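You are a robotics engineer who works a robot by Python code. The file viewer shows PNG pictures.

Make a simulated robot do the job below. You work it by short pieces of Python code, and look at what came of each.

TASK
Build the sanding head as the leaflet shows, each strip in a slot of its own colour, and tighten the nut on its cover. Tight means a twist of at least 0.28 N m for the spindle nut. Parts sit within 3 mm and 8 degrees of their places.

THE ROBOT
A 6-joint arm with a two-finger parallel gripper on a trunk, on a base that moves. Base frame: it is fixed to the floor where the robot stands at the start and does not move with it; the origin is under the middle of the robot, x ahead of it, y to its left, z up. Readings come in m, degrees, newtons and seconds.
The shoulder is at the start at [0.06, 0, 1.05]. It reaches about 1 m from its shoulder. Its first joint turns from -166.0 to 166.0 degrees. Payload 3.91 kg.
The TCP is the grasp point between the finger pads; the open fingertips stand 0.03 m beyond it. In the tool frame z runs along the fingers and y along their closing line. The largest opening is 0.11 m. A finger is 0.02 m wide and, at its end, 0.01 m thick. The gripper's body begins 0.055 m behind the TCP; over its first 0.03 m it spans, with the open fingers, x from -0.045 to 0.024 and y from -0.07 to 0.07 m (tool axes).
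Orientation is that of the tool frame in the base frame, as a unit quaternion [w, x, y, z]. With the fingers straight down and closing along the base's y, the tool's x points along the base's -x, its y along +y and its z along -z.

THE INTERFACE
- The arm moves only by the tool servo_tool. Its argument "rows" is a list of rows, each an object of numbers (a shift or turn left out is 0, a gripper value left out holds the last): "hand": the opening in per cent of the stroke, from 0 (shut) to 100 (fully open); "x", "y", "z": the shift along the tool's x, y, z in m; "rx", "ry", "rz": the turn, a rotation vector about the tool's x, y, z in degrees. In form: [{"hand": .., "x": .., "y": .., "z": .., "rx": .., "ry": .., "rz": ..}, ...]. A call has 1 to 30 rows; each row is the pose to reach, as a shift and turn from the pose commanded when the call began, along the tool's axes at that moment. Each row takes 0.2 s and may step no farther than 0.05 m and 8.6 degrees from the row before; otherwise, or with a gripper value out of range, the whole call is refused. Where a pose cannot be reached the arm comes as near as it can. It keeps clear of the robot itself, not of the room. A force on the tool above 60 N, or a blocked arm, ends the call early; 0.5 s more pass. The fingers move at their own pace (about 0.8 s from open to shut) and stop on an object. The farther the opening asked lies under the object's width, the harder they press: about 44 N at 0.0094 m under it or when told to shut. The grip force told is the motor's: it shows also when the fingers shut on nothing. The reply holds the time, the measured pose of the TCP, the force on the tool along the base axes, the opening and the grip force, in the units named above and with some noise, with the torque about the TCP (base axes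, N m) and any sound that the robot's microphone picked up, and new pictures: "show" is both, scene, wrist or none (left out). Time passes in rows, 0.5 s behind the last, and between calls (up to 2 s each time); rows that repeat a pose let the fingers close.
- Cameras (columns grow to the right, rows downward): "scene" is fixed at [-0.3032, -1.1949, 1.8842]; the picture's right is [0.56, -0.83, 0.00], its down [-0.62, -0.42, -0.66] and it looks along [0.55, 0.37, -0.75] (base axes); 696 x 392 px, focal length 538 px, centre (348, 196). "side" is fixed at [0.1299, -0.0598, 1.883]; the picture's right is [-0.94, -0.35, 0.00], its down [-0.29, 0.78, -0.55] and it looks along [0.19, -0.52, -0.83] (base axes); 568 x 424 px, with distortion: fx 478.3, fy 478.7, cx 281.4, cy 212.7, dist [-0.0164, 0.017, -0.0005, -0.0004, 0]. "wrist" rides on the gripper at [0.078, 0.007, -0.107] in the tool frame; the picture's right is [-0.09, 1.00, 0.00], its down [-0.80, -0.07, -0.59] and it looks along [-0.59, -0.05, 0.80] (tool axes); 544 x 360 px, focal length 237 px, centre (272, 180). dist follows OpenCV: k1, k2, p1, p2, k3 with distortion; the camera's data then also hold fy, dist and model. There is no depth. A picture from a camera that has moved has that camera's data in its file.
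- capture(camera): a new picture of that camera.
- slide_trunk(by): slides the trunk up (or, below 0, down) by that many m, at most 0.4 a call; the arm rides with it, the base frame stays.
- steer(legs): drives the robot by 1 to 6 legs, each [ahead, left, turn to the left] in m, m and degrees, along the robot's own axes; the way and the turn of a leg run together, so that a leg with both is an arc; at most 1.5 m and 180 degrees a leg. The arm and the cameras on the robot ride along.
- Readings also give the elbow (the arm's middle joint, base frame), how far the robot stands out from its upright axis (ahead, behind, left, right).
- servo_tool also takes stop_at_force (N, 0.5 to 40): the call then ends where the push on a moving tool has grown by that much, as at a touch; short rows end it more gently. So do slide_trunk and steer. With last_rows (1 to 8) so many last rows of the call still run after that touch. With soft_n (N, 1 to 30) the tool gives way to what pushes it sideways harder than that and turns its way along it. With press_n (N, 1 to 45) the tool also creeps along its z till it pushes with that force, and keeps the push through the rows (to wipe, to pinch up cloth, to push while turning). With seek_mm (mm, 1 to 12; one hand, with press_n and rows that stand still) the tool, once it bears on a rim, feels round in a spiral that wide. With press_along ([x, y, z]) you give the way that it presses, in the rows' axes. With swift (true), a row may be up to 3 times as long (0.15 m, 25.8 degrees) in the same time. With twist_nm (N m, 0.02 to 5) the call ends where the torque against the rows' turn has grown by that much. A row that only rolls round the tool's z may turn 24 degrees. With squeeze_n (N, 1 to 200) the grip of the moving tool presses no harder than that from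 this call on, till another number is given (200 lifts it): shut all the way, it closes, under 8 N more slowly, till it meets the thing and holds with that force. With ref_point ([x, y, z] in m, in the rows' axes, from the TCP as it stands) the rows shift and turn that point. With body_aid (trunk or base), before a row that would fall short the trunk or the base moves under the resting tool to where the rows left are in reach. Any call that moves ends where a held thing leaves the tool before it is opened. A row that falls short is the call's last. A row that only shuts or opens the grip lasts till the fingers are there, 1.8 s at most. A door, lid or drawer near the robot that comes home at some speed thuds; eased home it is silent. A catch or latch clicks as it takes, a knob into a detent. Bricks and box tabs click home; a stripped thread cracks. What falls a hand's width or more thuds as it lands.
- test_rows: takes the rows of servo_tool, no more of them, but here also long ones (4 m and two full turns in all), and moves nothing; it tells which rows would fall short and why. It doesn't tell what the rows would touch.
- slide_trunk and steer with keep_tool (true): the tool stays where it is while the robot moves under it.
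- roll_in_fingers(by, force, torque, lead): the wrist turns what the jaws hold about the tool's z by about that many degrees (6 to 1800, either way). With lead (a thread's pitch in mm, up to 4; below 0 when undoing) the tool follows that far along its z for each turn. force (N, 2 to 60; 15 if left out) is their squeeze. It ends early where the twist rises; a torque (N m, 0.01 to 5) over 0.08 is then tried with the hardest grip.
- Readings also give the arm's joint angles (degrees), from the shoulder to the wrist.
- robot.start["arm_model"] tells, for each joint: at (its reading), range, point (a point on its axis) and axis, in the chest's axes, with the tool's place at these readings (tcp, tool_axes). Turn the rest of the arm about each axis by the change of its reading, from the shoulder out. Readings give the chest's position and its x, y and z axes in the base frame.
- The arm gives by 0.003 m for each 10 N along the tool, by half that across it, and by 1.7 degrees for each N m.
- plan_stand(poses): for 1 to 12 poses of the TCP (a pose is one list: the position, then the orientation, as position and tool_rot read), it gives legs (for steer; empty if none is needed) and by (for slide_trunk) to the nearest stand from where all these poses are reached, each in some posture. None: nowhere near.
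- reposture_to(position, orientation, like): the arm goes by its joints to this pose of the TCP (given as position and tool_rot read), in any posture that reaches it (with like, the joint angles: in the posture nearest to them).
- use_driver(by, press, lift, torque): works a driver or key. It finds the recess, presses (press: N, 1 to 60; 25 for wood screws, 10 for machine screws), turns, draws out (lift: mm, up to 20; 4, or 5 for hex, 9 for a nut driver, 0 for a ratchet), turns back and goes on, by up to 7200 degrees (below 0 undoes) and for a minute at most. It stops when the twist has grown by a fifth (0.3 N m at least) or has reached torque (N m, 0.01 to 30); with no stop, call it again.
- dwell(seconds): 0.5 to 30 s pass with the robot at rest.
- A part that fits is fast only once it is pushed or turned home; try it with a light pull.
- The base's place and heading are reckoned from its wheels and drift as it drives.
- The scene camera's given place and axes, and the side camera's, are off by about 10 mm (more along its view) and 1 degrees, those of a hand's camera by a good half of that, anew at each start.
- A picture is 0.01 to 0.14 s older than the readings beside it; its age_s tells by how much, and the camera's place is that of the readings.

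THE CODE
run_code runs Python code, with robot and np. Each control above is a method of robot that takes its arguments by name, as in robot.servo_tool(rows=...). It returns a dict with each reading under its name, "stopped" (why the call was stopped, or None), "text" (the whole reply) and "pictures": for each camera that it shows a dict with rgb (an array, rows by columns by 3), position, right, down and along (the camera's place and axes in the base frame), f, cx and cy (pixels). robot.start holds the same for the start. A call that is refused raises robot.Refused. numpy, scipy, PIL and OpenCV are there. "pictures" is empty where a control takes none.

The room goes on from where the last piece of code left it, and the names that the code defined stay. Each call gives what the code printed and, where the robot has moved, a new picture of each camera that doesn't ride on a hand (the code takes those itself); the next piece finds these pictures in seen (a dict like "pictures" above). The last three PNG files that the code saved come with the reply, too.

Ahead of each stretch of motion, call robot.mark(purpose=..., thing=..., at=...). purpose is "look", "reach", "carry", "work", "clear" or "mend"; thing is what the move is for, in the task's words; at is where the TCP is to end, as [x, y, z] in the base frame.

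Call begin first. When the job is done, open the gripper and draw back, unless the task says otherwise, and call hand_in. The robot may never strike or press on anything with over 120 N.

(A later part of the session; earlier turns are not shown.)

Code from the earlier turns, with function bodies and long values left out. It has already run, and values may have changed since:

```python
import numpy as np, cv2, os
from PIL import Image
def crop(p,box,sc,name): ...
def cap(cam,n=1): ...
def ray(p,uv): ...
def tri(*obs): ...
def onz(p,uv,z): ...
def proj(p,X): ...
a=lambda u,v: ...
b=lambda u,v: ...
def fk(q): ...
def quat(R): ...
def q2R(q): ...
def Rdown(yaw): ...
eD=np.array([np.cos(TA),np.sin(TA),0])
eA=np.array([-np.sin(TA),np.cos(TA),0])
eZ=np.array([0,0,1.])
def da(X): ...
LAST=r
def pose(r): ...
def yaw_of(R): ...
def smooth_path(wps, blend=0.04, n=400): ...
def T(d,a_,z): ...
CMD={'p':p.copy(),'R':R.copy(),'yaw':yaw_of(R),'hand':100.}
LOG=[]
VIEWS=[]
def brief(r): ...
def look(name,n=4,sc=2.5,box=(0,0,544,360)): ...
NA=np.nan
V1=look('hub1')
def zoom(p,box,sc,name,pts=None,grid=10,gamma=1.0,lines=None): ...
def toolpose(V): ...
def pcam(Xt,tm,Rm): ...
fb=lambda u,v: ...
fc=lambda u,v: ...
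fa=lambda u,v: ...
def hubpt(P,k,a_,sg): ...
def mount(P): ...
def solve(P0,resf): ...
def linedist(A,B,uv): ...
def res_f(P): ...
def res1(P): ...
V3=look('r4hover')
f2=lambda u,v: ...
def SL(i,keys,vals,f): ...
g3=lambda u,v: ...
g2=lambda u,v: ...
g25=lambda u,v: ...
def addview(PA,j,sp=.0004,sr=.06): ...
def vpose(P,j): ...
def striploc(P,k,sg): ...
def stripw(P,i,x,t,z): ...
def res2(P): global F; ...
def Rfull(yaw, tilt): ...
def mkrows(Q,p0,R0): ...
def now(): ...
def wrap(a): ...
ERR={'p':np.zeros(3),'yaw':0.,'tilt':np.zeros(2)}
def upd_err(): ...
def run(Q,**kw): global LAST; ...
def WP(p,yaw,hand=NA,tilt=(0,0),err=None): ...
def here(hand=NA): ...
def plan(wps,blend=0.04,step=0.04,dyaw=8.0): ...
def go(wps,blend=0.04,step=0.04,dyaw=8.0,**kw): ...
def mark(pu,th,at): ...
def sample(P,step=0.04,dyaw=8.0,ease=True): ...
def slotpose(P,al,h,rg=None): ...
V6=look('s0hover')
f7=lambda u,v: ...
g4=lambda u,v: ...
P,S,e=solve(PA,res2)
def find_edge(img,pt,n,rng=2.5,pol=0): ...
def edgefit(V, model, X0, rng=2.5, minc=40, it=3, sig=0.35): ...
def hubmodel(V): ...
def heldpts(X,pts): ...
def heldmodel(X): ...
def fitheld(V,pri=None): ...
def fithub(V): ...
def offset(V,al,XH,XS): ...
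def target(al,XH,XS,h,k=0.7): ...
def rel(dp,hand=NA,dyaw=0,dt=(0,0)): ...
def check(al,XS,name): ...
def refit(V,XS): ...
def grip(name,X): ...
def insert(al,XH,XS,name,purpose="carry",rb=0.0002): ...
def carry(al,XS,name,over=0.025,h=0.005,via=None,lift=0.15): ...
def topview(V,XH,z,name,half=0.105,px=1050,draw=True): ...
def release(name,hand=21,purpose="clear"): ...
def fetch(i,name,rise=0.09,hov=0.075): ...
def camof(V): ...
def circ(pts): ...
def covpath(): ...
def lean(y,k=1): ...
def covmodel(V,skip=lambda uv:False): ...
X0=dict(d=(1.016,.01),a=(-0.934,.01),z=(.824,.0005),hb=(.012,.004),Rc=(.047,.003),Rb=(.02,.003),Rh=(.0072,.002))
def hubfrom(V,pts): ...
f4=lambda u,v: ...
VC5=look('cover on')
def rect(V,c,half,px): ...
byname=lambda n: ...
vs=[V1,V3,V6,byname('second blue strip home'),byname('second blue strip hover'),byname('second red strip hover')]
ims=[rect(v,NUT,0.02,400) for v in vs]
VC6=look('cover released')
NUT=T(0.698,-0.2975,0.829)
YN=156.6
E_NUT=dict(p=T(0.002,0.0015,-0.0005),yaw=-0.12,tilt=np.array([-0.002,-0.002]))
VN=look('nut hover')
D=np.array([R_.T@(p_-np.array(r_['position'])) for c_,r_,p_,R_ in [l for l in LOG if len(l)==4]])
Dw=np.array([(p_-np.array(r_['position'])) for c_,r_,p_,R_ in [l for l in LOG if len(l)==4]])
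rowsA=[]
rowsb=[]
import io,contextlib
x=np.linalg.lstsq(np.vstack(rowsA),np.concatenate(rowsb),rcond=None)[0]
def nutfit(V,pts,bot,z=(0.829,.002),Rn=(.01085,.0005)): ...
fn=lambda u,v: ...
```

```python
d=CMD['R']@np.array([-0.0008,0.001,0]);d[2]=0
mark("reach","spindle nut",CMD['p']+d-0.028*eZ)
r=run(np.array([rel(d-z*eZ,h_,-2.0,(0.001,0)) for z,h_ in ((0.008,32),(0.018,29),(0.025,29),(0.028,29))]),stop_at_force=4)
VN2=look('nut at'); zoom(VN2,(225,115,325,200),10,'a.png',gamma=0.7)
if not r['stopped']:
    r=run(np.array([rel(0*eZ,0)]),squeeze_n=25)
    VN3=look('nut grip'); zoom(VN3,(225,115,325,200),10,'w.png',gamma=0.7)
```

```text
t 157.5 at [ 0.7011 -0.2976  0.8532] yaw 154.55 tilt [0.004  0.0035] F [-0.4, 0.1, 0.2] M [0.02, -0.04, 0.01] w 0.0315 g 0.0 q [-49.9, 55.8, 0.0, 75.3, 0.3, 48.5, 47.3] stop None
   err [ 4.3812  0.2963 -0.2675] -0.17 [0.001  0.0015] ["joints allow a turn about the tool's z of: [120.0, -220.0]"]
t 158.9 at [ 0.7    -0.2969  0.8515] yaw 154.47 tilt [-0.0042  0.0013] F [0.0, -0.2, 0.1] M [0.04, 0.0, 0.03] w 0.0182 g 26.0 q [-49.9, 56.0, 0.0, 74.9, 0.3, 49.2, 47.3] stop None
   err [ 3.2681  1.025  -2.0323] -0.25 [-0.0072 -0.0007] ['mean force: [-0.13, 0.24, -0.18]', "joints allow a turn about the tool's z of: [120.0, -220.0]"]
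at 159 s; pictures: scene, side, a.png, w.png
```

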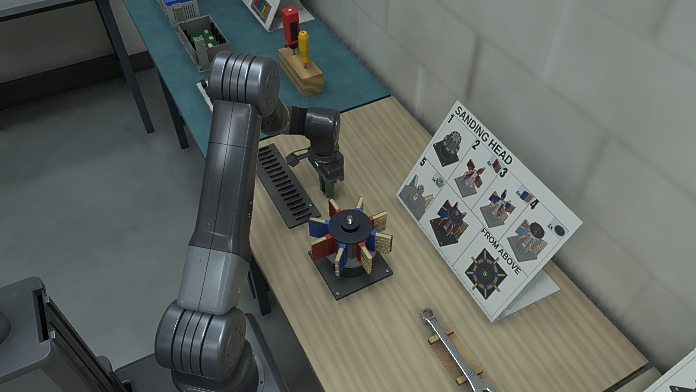

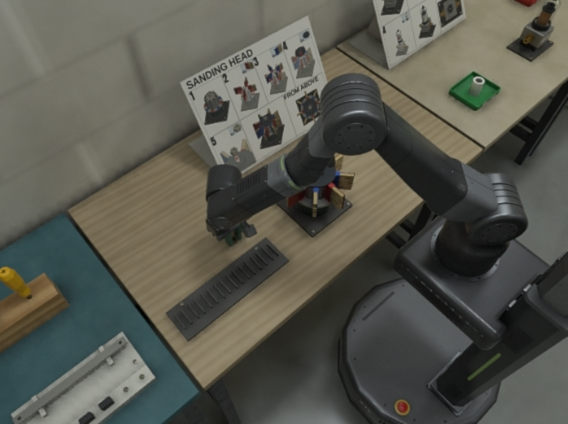

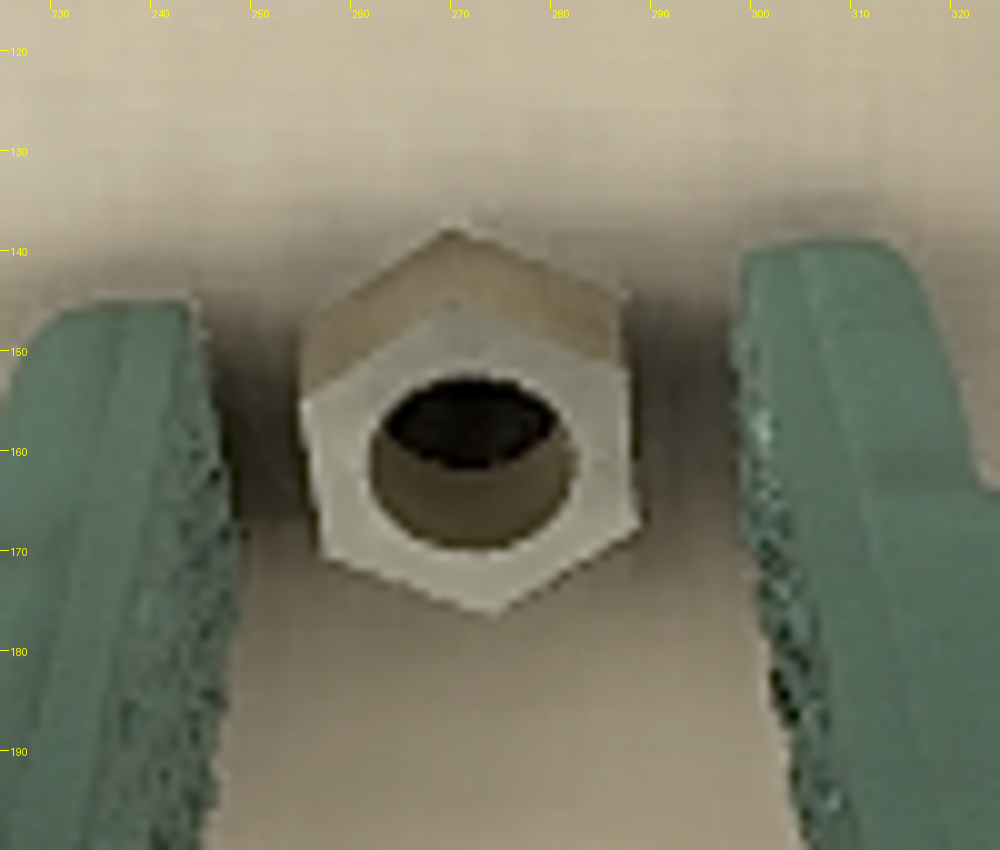

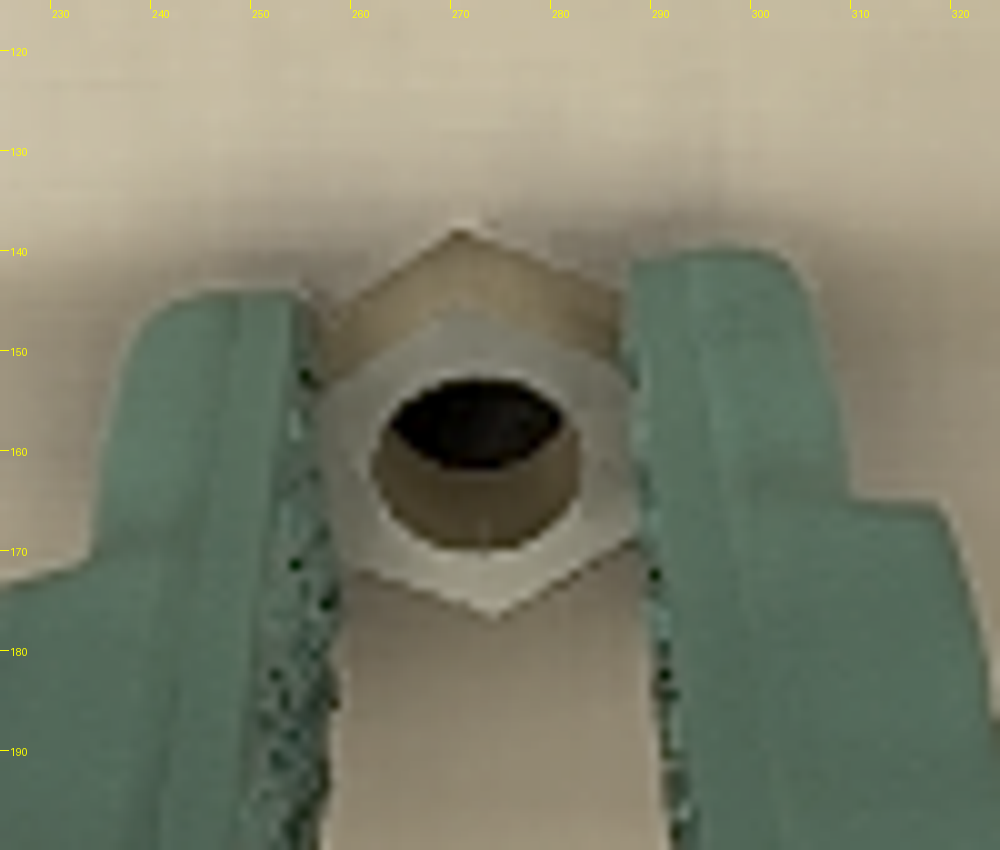

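```python
fn2=lambda u,v:(225+u/10,115+v/10)
XN2=nutfit(VN2,[fn2(*q) for q in [(456,300),(630,370),(641,527),(491,619),(321,558),(299,402)]],fn2(453,227),z=(0.8295,.0015),Rn=(.011,.0002))
p,R=toolpose(VN2);NT=R.T@(T(XN2['d'],XN2['a'],XN2['z'])-p);NT[1]=0.0
YS=333.;Rs=Rdown(YS)
pt=T(0.6483,-0.5293,0.9592+P['sp']+0.005+0.010)-Rs@NT;print(da(pt))
TL=[0.002,0.0]
mark("carry","spindle nut onto the spindle",pt-0.006*eZ)
Q=plan([rel(0.02*eZ),rel(0.19*eZ,NA,70),[*(pt+0.025*eZ),YS,NA,*TL],[*(pt+0.0008*eZ),YS,NA,*TL]],blend=[0.001,0.06,0.02])
Q=np.vstack([Q,[*pt,YS,NA,*TL]]);print(len(Q))
r=run(Q)
VN4=look('nut over'); zoom(VN4,(110,0,440,250),4,'a.png',gamma=0.7); zoom(VN4,(225,105,325,190),10,'w.png',gamma=0.7)
```

```text
{'d': np.float64(0.7006438724702396), 'a': np.float64(-0.2979147157028802), 'z': np.float64(0.8298084390447436), 'R': np.float64(0.011064002163033921), 'y': np.float64(2.9963186956755363), 'h': np.float64(0.009105145563047189)} [-0.7 -0.1 -0.  -0.  -0.1  1.1 -0.1 -0.3  1.2 -0.  -0.1 -0.6  0.1 -0. ] in tool [ 0.0005 -0.0004  0.0234]
[ 0.6478 -0.5293  1.0317]
27
t 164.5 at [ 0.6481 -0.5277  1.0302] yaw -27.25 tilt [0.    0.006] F [-0.1, 0.3, -0.2] M [0.02, -0.01, -0.01] w 0.0182 g 26.5 q [-33.4, 21.7, 0.0, 100.1, 0.3, 58.2, -147.5] stop None
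   err [ 0.3458  1.6518 -1.4067] -0.25 [-0.002  0.006] ["joints allow a turn about the tool's z of: [320.0, -20.0]"]
at 164 s; pictures: scene, side, a.png, w.png
```

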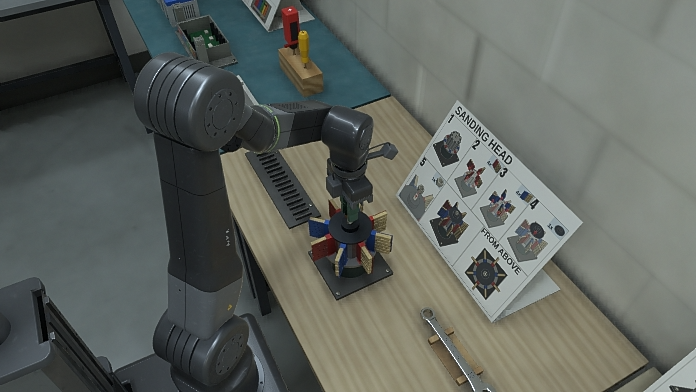

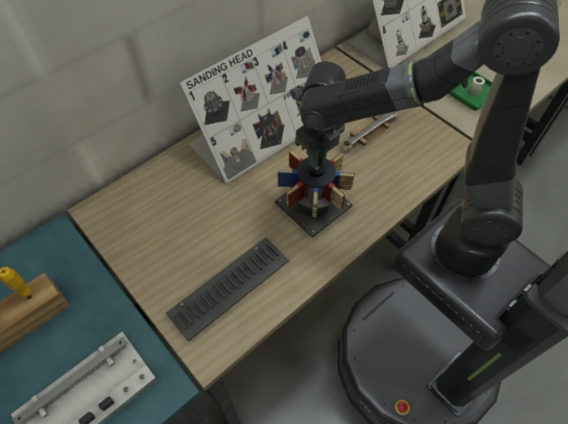

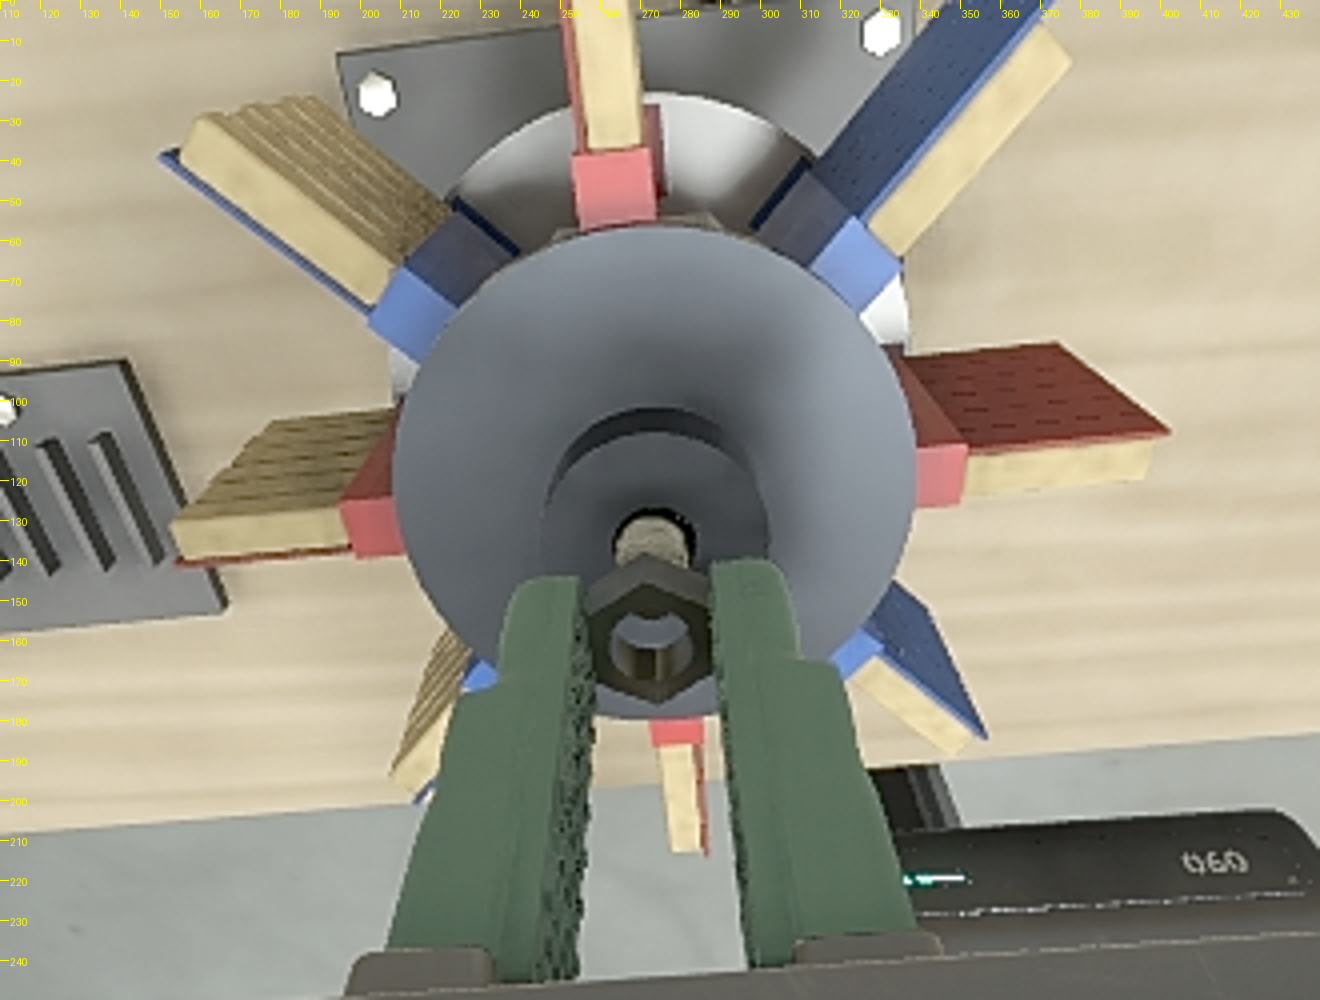

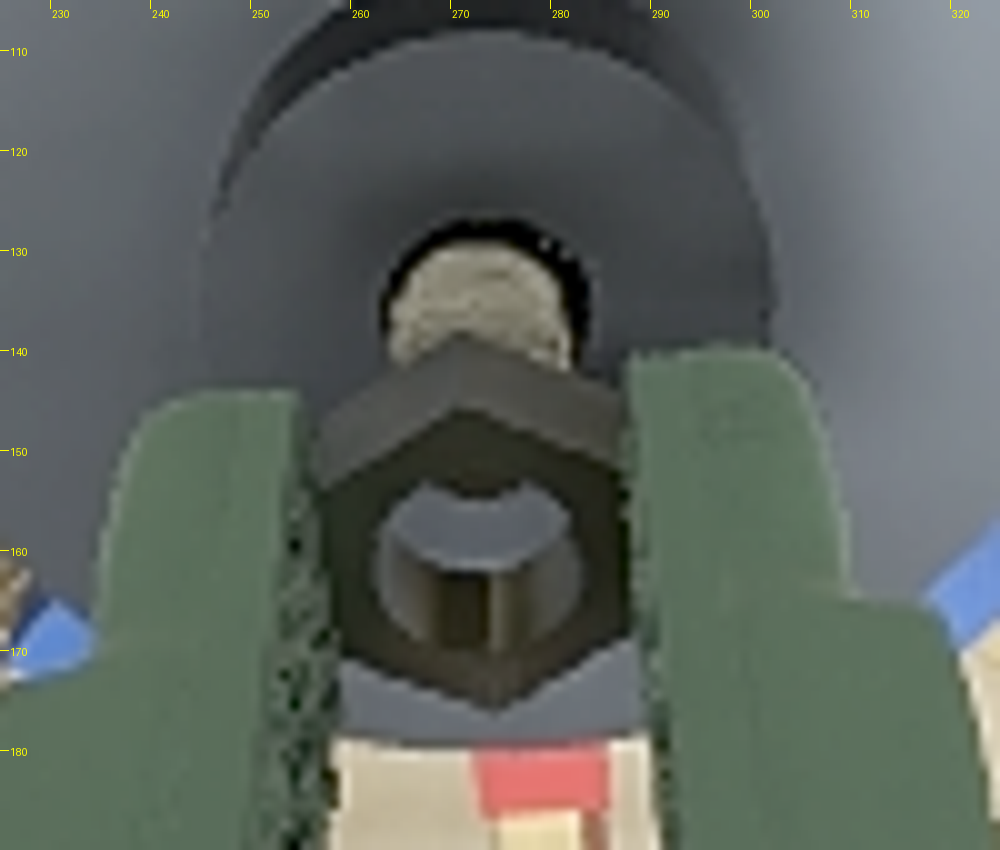

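```python
p,R=toolpose(VN4);Cn=camof(VN4)
nb=p+R@(NT+np.array([0,0,0.0095])); print('nut bottom',da(nb))
e_=onz(Cn,(272.7,154.8),0.9587+P['sp']); print('spindle from far edge',da(e_+0.0052*R[:,0]))
print('spindle lateral',da(onz(Cn,(273.0,138),0.978)))
X0.update(d=(.649,.005),a=(-.527,.005),z=(0.962,.002))
XC5,Sx,e,obs=edgefit(VN4,covmodel(VN4),X0,rng=3,minc=12,it=3); print(XC5)
XH=hubfrom(VN4,[(k,al,sg,f4(u,v)) for k,al,sg,u,v in [('plate',0,1,336,53),('mo',45,-1,456,196),('mo',315,1,804,156),('mi',315,1,749,227),('mo',0,-1,660,104),('octb',0,1,558,231),('octb',0,-1,709,213),('sb',0,1,572,154),('sb',0,-1,651,146),('sb',45,-1,402,266),('sb',45,1,367,324),('sb',315,1,856,214),('sb',315,-1,903,263),('sb',90,-1,339,501),('sb',90,1,354,558),('sb',270,1,966,444),('sb',270,-1,963,504)]])
topview(VN4,XH,XH['hz']-0.001,'a.png')
```

```text
nut bottom [ 0.6486 -0.5275  0.9973]
spindle from far edge [ 0.6501 -0.527   0.9927]
spindle lateral [ 0.6495 -0.5277  0.978 ]
{'d': np.float64(0.6499916605286284), 'a': np.float64(-0.5281816454282767), 'z': np.float64(0.9631932970941911), 'hb': np.float64(0.014476804791003635), 'Rc': np.float64(0.047419170967009094), 'Rb': np.float64(0.019968196275222776), 'Rh': np.float64(0.005840628830500258)}
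{'hd': np.float64(0.6490881364945016), 'ha': np.float64(-0.52754064735154), 'hz': np.float64(0.9579802444587542), 'hy': np.float64(1.2283248370527318)} [-0.   1.2  0.4 -0.1 -0.5  0.2 -0.3 -1.   0.3  0.6  0.1 -0.2 -0.8  0.6  1.  -1.1  0.6 -1.5 -1.6 -0.7 -2.1 -0.1 -0.2 -0.2  1.2  1.   0.5  0.7  1.5  0.7  0.5
 -0.3 -0.7  0.3]
at 164 s; pictures: a.png
```

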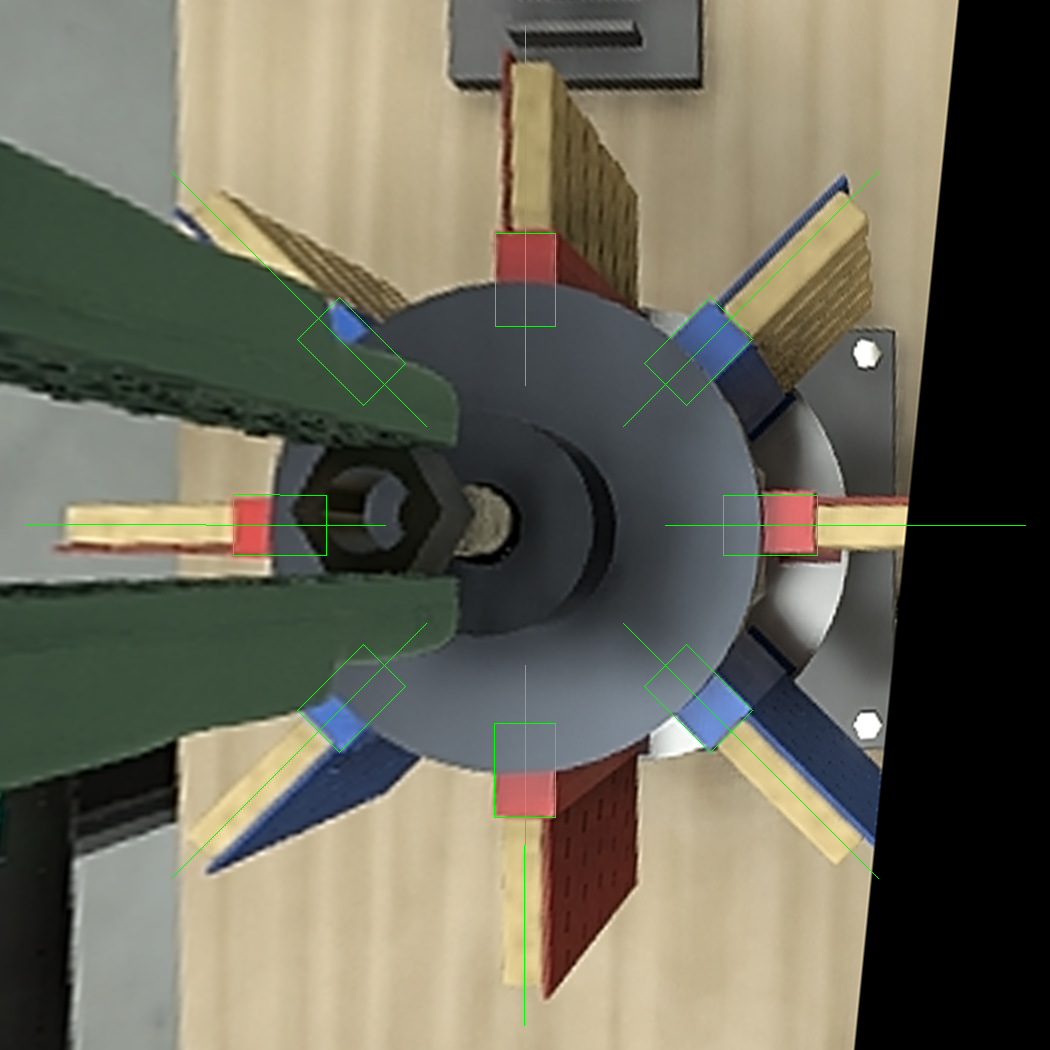

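```python
c=T(0.0008,0.0001,0)
mark("carry","spindle nut onto the spindle",CMD['p']+c-0.006*eZ)
Q=[rel(c-z*eZ,NA,0,(0,-0.002)) for z in (0.0005,0.002,0.0035,0.005,0.0065,0.008,0.0095,0.011,0.0125,0.014)]
z0=CMD['p'][2];ERR['p'][2]=-0.0012
r=run(np.array(Q),stop_at_force=4)
if r['stopped']: CMD['p'][:2]=Q[-1][:2]; upd_err()
print((z0-CMD['p'][2])*1000)
VN5=look('nut on'); zoom(VN5,(225,105,325,190),10,'w.png',gamma=0.7)
```

```text
t 167.3 at [ 0.648  -0.5267  1.0156] yaw -27.32 tilt [ 0.0017 -0.0021] F [-1.9, -0.4, 1.2] M [-0.03, 0.05, -0.01] w 0.0182 g 25.8 q [-33.6, 23.0, 0.0, 101.1, -0.3, 55.8, -146.9] stop stopped in row 10: the force on the tool changed by as much as was asked; the commanded pose now lies on the row's line, as far along as the tool got
   err [ 0.3458  1.6518 -1.2   ] -0.32 [-0.0003 -0.0001] ["joints allow a turn about the tool's z of: [320.0, -20.0]", "stopped in row 10: the force on the tool changed by as much as was asked; the commanded pose now lies on the row's line, as far along as the tool got"]
14.857184740123763
at 167 s; pictures: scene, side, w.png
```

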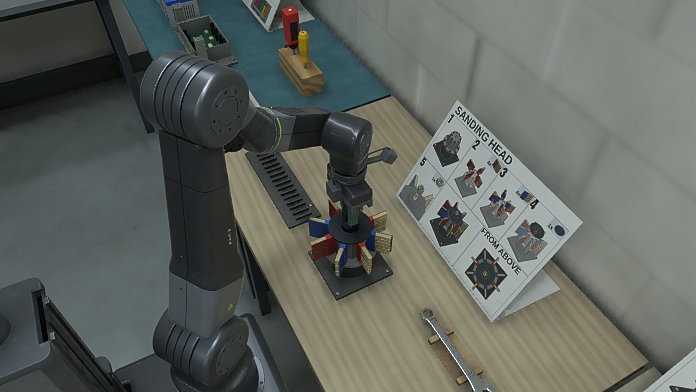

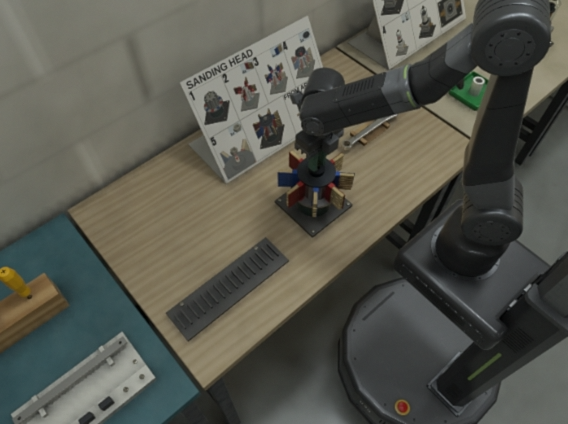

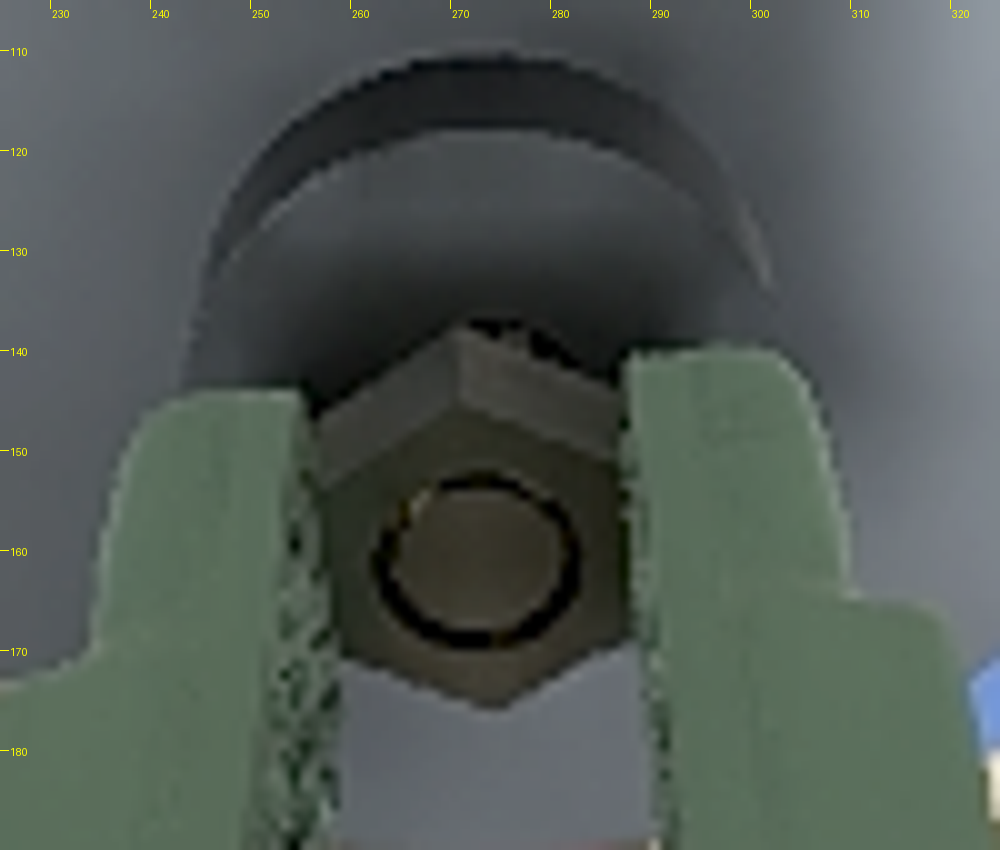

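```python
def roll(by,stepd=20,**kw):
    global LAST
    n=int(np.ceil(abs(by)/stepd)); y0=yaw_of(now()[1])
    r=robot.servo_tool(rows=[dict(rz=float(by*(i+1)/n)) for i in range(n)],**kw); LAST=r
    sync(CMD['yaw']-by); show(r); return r
def sync(yguess=None):
    p,R=now(); y=152.1-LAST['joint angles'][0]-LAST['joint angles'][6]; y=y+wrap(yaw_of(R)-y)+0.15
    CMD.update(yaw=y,R=Rfull(y,CMD['tilt'])); CMD['p'][2]=p[2]+0.0012
def show(r):
    p,R=now(); print('at',da(p),'yaw %.1f'%CMD['yaw'],'tilt',R[:2,2]); print(' | '.join(l for l in r['text'].split('\n') if l.split(':')[0] not in('elbow','trunk travel left (down, up)','robot x, y, heading','stands out','chest position','chest axes','tool_rot')))
mark("work","spindle nut",CMD['p']-0.006*eZ)
r=roll(180,press_n=3,twist_nm=0.2)
VN6=look('nut t1'); zoom(VN6,(225,105,325,190),10,'w.png',gamma=0.7)
```

```text
at [ 0.6512 -0.528   1.0151] yaw 152.9 tilt [-0.0012 -0.0067]
t: 169.6 | position: [0.32, -0.7745, 1.0173] | wrist_force: [0.5, -3.8, 2.0] | torque: [-0.01, -0.01, 0.01] | gripper_width: 0.0182 | grip_force: 25.7 | joint angles: [-33.6, 23.2, 0.0, 101.0, -0.4, 55.8, 33.1] | joints allow a turn about the tool's z of: [140.0, -200.0]
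at 170 s; pictures: scene, side, w.png
```

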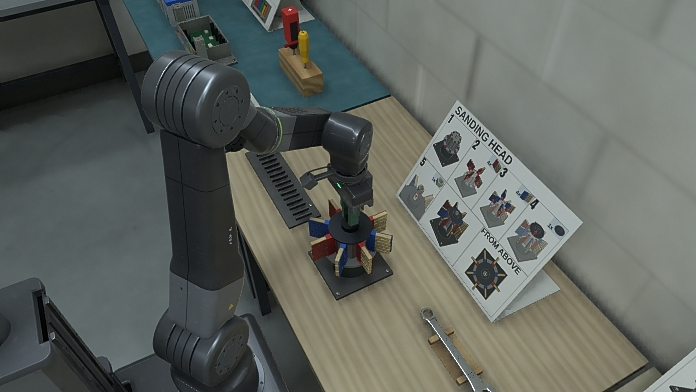

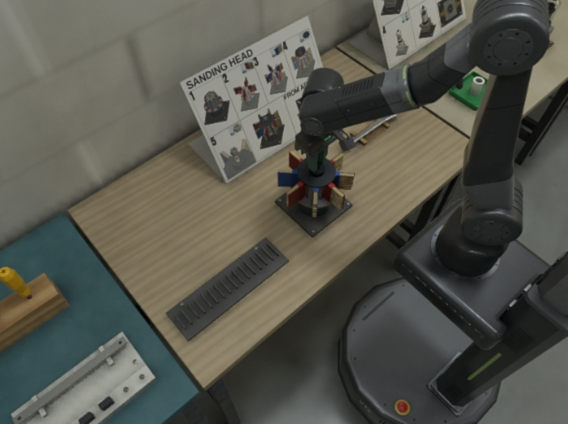

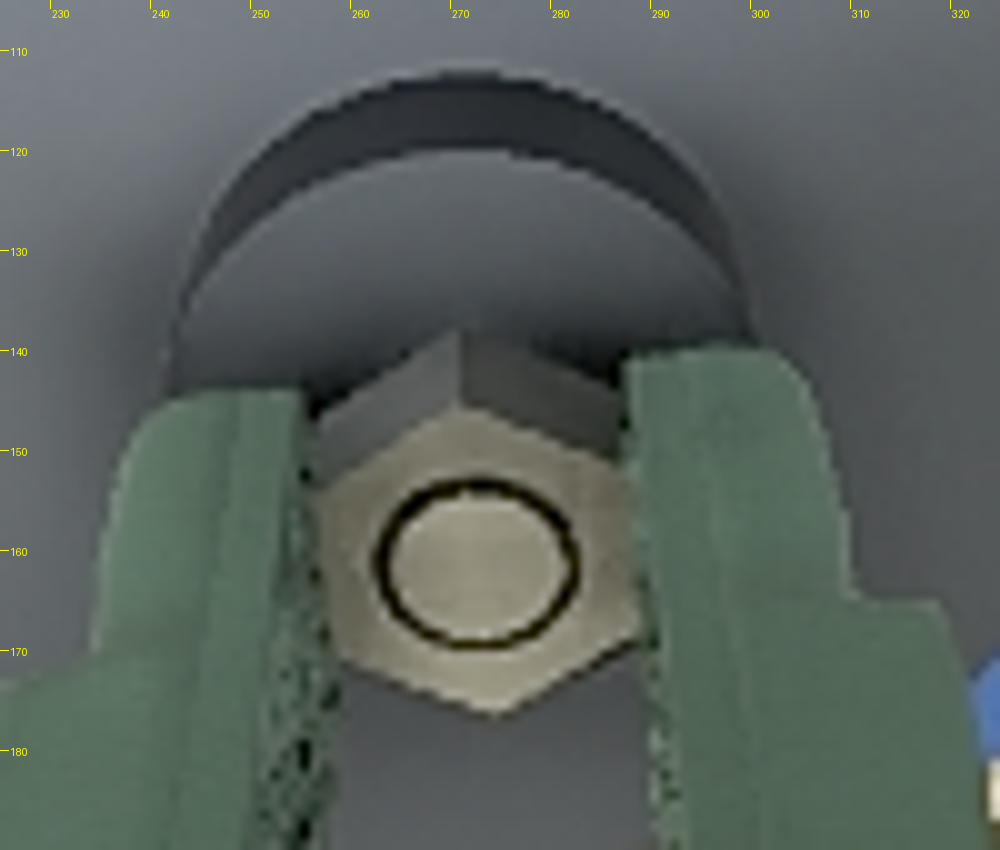

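```python
mark("work","spindle nut",CMD['p']-0.005*eZ)
r=robot.roll_in_fingers(by=720,force=20,torque=0.38,lead=1.75); LAST=r; sync(); show(r)
VN7=look('nut t2'); zoom(VN7,(225,105,325,190),10,'w.png',gamma=0.7)
```

```text
at [ 0.6517 -0.5283  1.0139] yaw 152.0 tilt [-0.001  -0.0088]
t: 201.8 | position: [0.3201, -0.7746, 1.0126] | wrist_force: [0.0, 0.2, -0.5] | mean force: [-0.31, 0.64, -0.84] | torque: [0.02, -0.02, -0.02] | gripper_width: 0.029 | grip_force: 0.1 | joint angles: [-33.6, 23.5, 0.0, 101.2, -0.5, 55.3, 34.0] | fingers rolled: 720.0 | strokes: 6
at 202 s; pictures: scene, side, w.png
```

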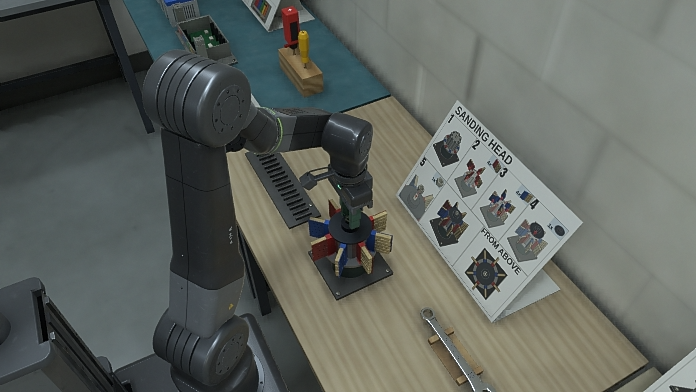

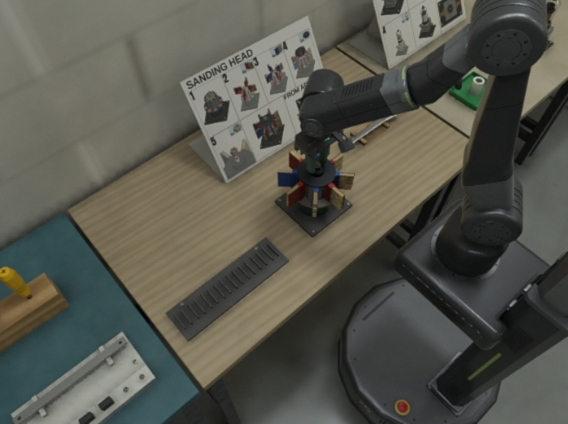

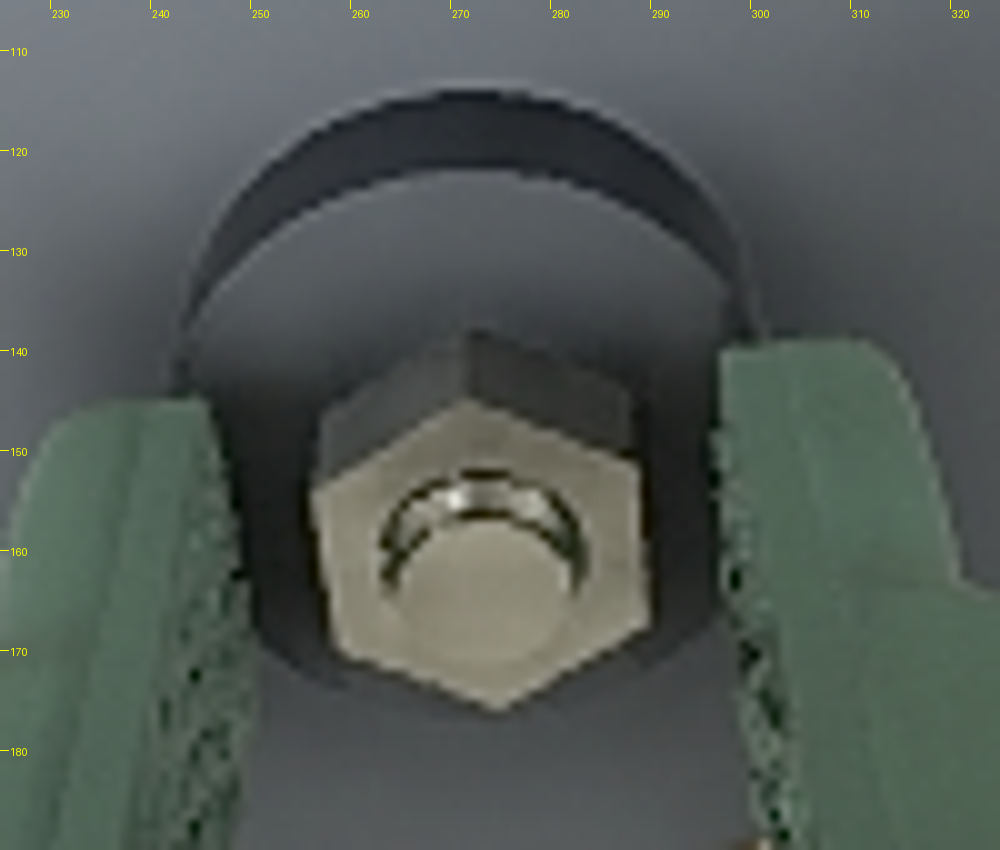

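```python
mark("work","spindle nut",CMD['p']-0.003*eZ)
r=robot.roll_in_fingers(by=960,force=20,torque=0.38,lead=1.75); LAST=r; sync(); show(r)
VN8=look('nut t3'); zoom(VN8,(225,105,325,190),10,'w.png',gamma=0.7); zoom(VN8,(90,0,460,250),3.5,'a.png',gamma=0.7)
```

```text
at [ 0.6505 -0.5277  1.0102] yaw 206.1 tilt [-0.0013 -0.0073]
t: 237.2 | position: [0.3195, -0.7762, 1.0098] | wrist_force: [-0.7, -0.4, -0.2] | mean force: [0.12, 0.72, 0.57] | torque: [0.01, -0.01, 0.0] | gripper_width: 0.0301 | grip_force: 0.1 | joint angles: [-33.5, 23.8, 0.0, 101.5, -0.4, 54.8, -20.3] | fingers rolled: 546.0 | strokes: 7 | stopped: the twist at the wrist rose to the torque asked for
at 237 s; pictures: scene, side, w.png, a.png
```

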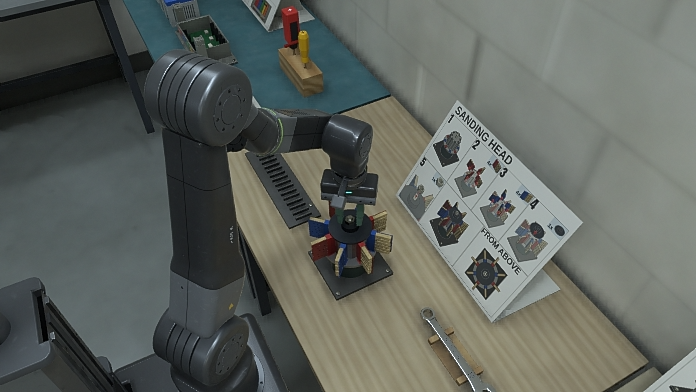

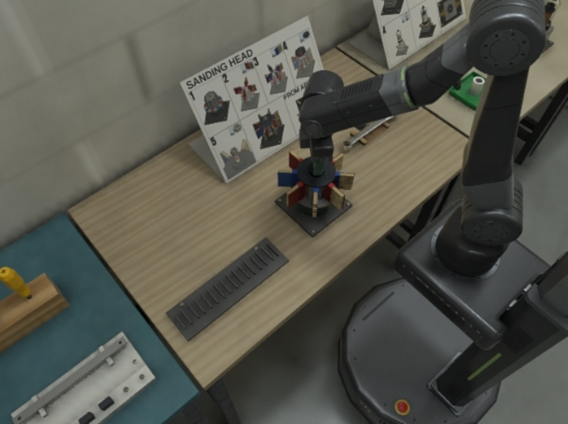

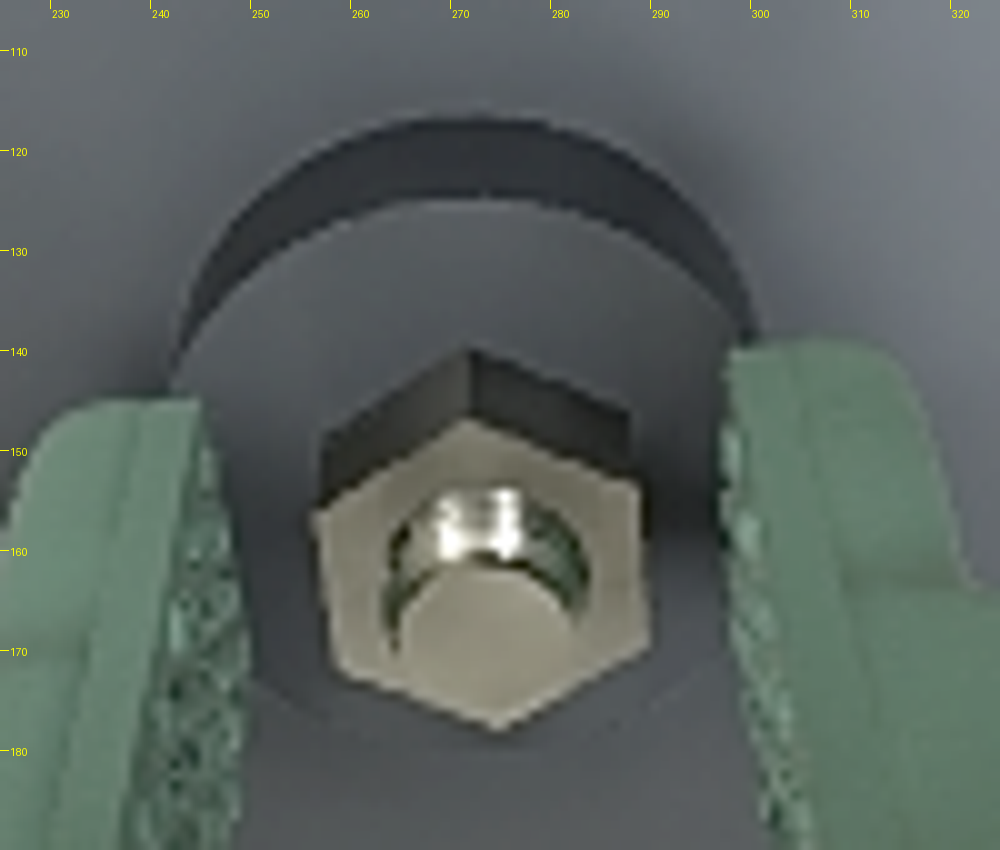

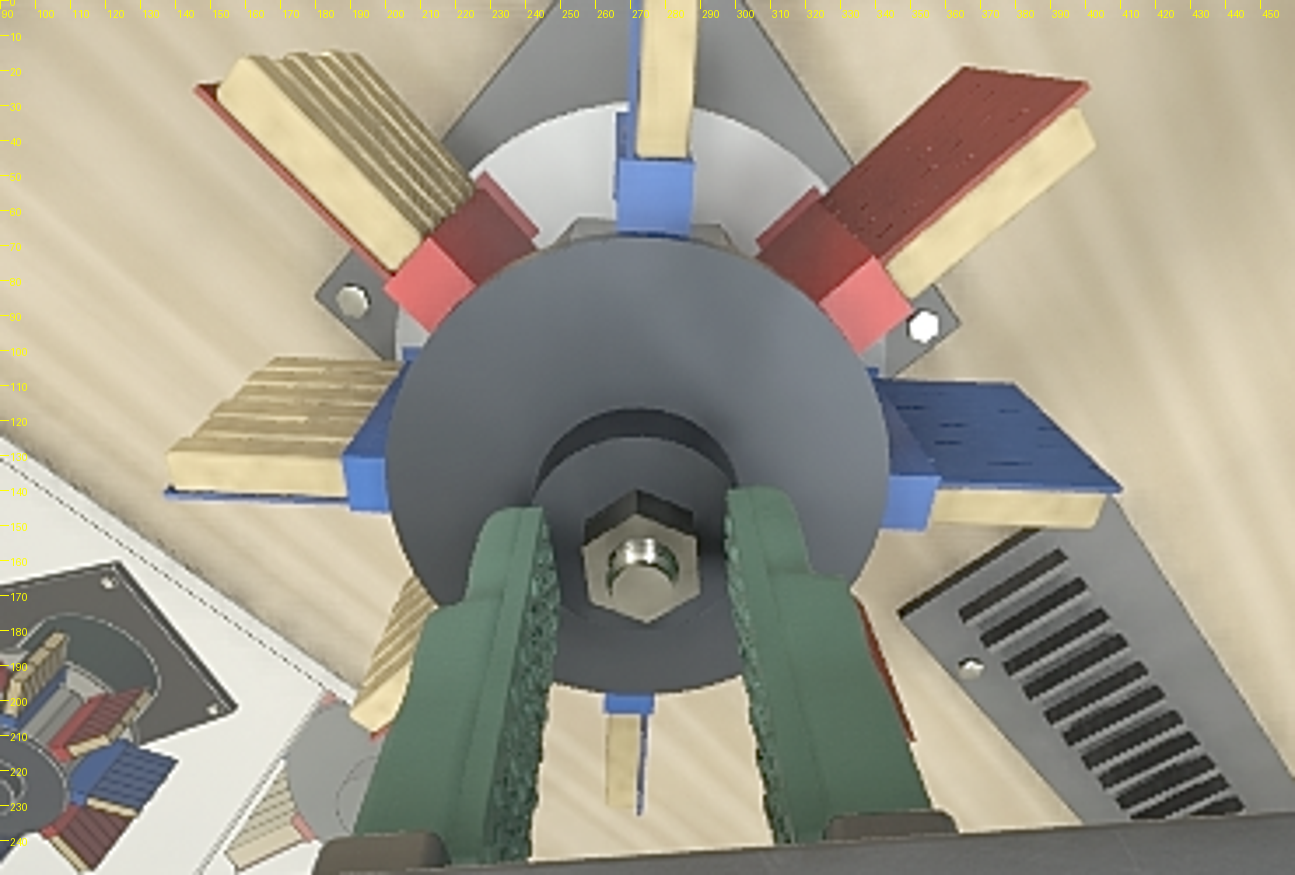

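```python
fn3=lambda u,v:(225+u/10,105+v/10)
XN8=nutfit(VN8,[fn3(*q) for q in [(472,417),(643,487),(652,643),(500,732),(334,672),(312,516)]],fn3(470,347),z=(0.986,.003),Rn=(.01105,.00005))
X0.update(d=(.651,.005),a=(-.528,.005),z=(0.962,.002),Rh=(0.0070,0.00001))
XC8,Sx,e,obs=edgefit(VN8,lambda X:covmodel(VN8)(X)[:80],X0,rng=3,minc=12,it=3); print(XC8,'boss top',XC8['z']+XC8['hb'],'nut bottom',XN8['z']-XN8['h'])
topview(VN8,dict(hd=XN8['d'],ha=XN8['a'],hy=1.4),0.9577,'a.png')
```

```text
{'d': np.float64(0.6507320864287705), 'a': np.float64(-0.5271487411321972), 'z': np.float64(0.9867511480433552), 'R': np.float64(0.011052419056943211), 'y': np.float64(53.92221895477624), 'h': np.float64(0.008643329553497166)} [-1.1 -0.3 -0.1  0.3 -0.1  1.4  0.4  0.2  0.9 -0.5  0.4 -0.8 -0.3 -0.1] in tool [-0.0006  0.0003  0.0235]
{'d': np.float64(0.6510932103057789), 'a': np.float64(-0.5282582098166717), 'z': np.float64(0.9640485622713505), 'hb': np.float64(0.011630027481993203), 'Rc': np.float64(0.04742761430456675), 'Rb': np.float64(0.019004197194161385), 'Rh': np.float64(0.007)} boss top 0.9756785897533437 nut bottom 0.9781078184898581
at 237 s; pictures: a.png
```

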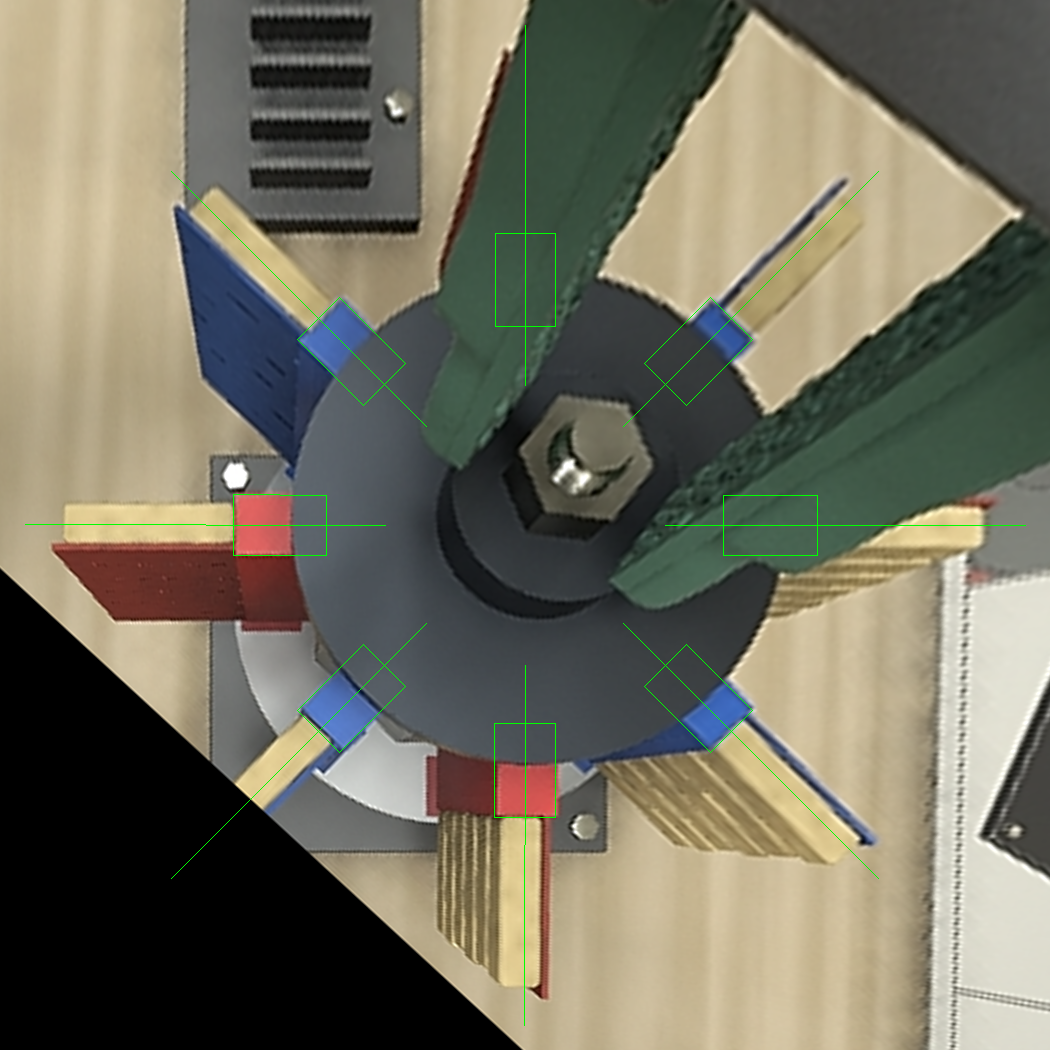

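```python
CMD['hand']=28
end=CMD['p']+T(-0.05,0.0,0.14)
mark("clear","spindle nut",end)
r=go([rel(0.03*eZ,40),rel(0.06*eZ,60),rel(T(-0.05,0,0.14),100)],blend=[0.001,0.025],step=0.035)
VF=look('final'); zoom(VF,(120,20,420,250),4,'w.png',gamma=0.8)
SCF=cap('scene',5); crop(SCF,(290,185,410,305),8,'a.png')
SDF=cap('side',5); crop(SDF,(260,125,375,245),8,'b.png')
```

```text
t 238.9 at [ 0.5996 -0.5258  1.1505] yaw -153.98 tilt [ 0.0059 -0.009 ] F [0.0, -0.4, -0.8] M [0.03, 0.0, 0.0] w 0.1081 g 0.1 q [-38.6, 7.5, 0.0, 95.2, -0.5, 77.2, -15.3] stop None
   err [ 1.0518  3.4033 -0.9247] -0.06 [ 0.0039 -0.007 ] ["joints allow a turn about the tool's z of: [180.0, -150.0]"]
at 239 s; pictures: scene, side, w.png, a.png, b.png
```

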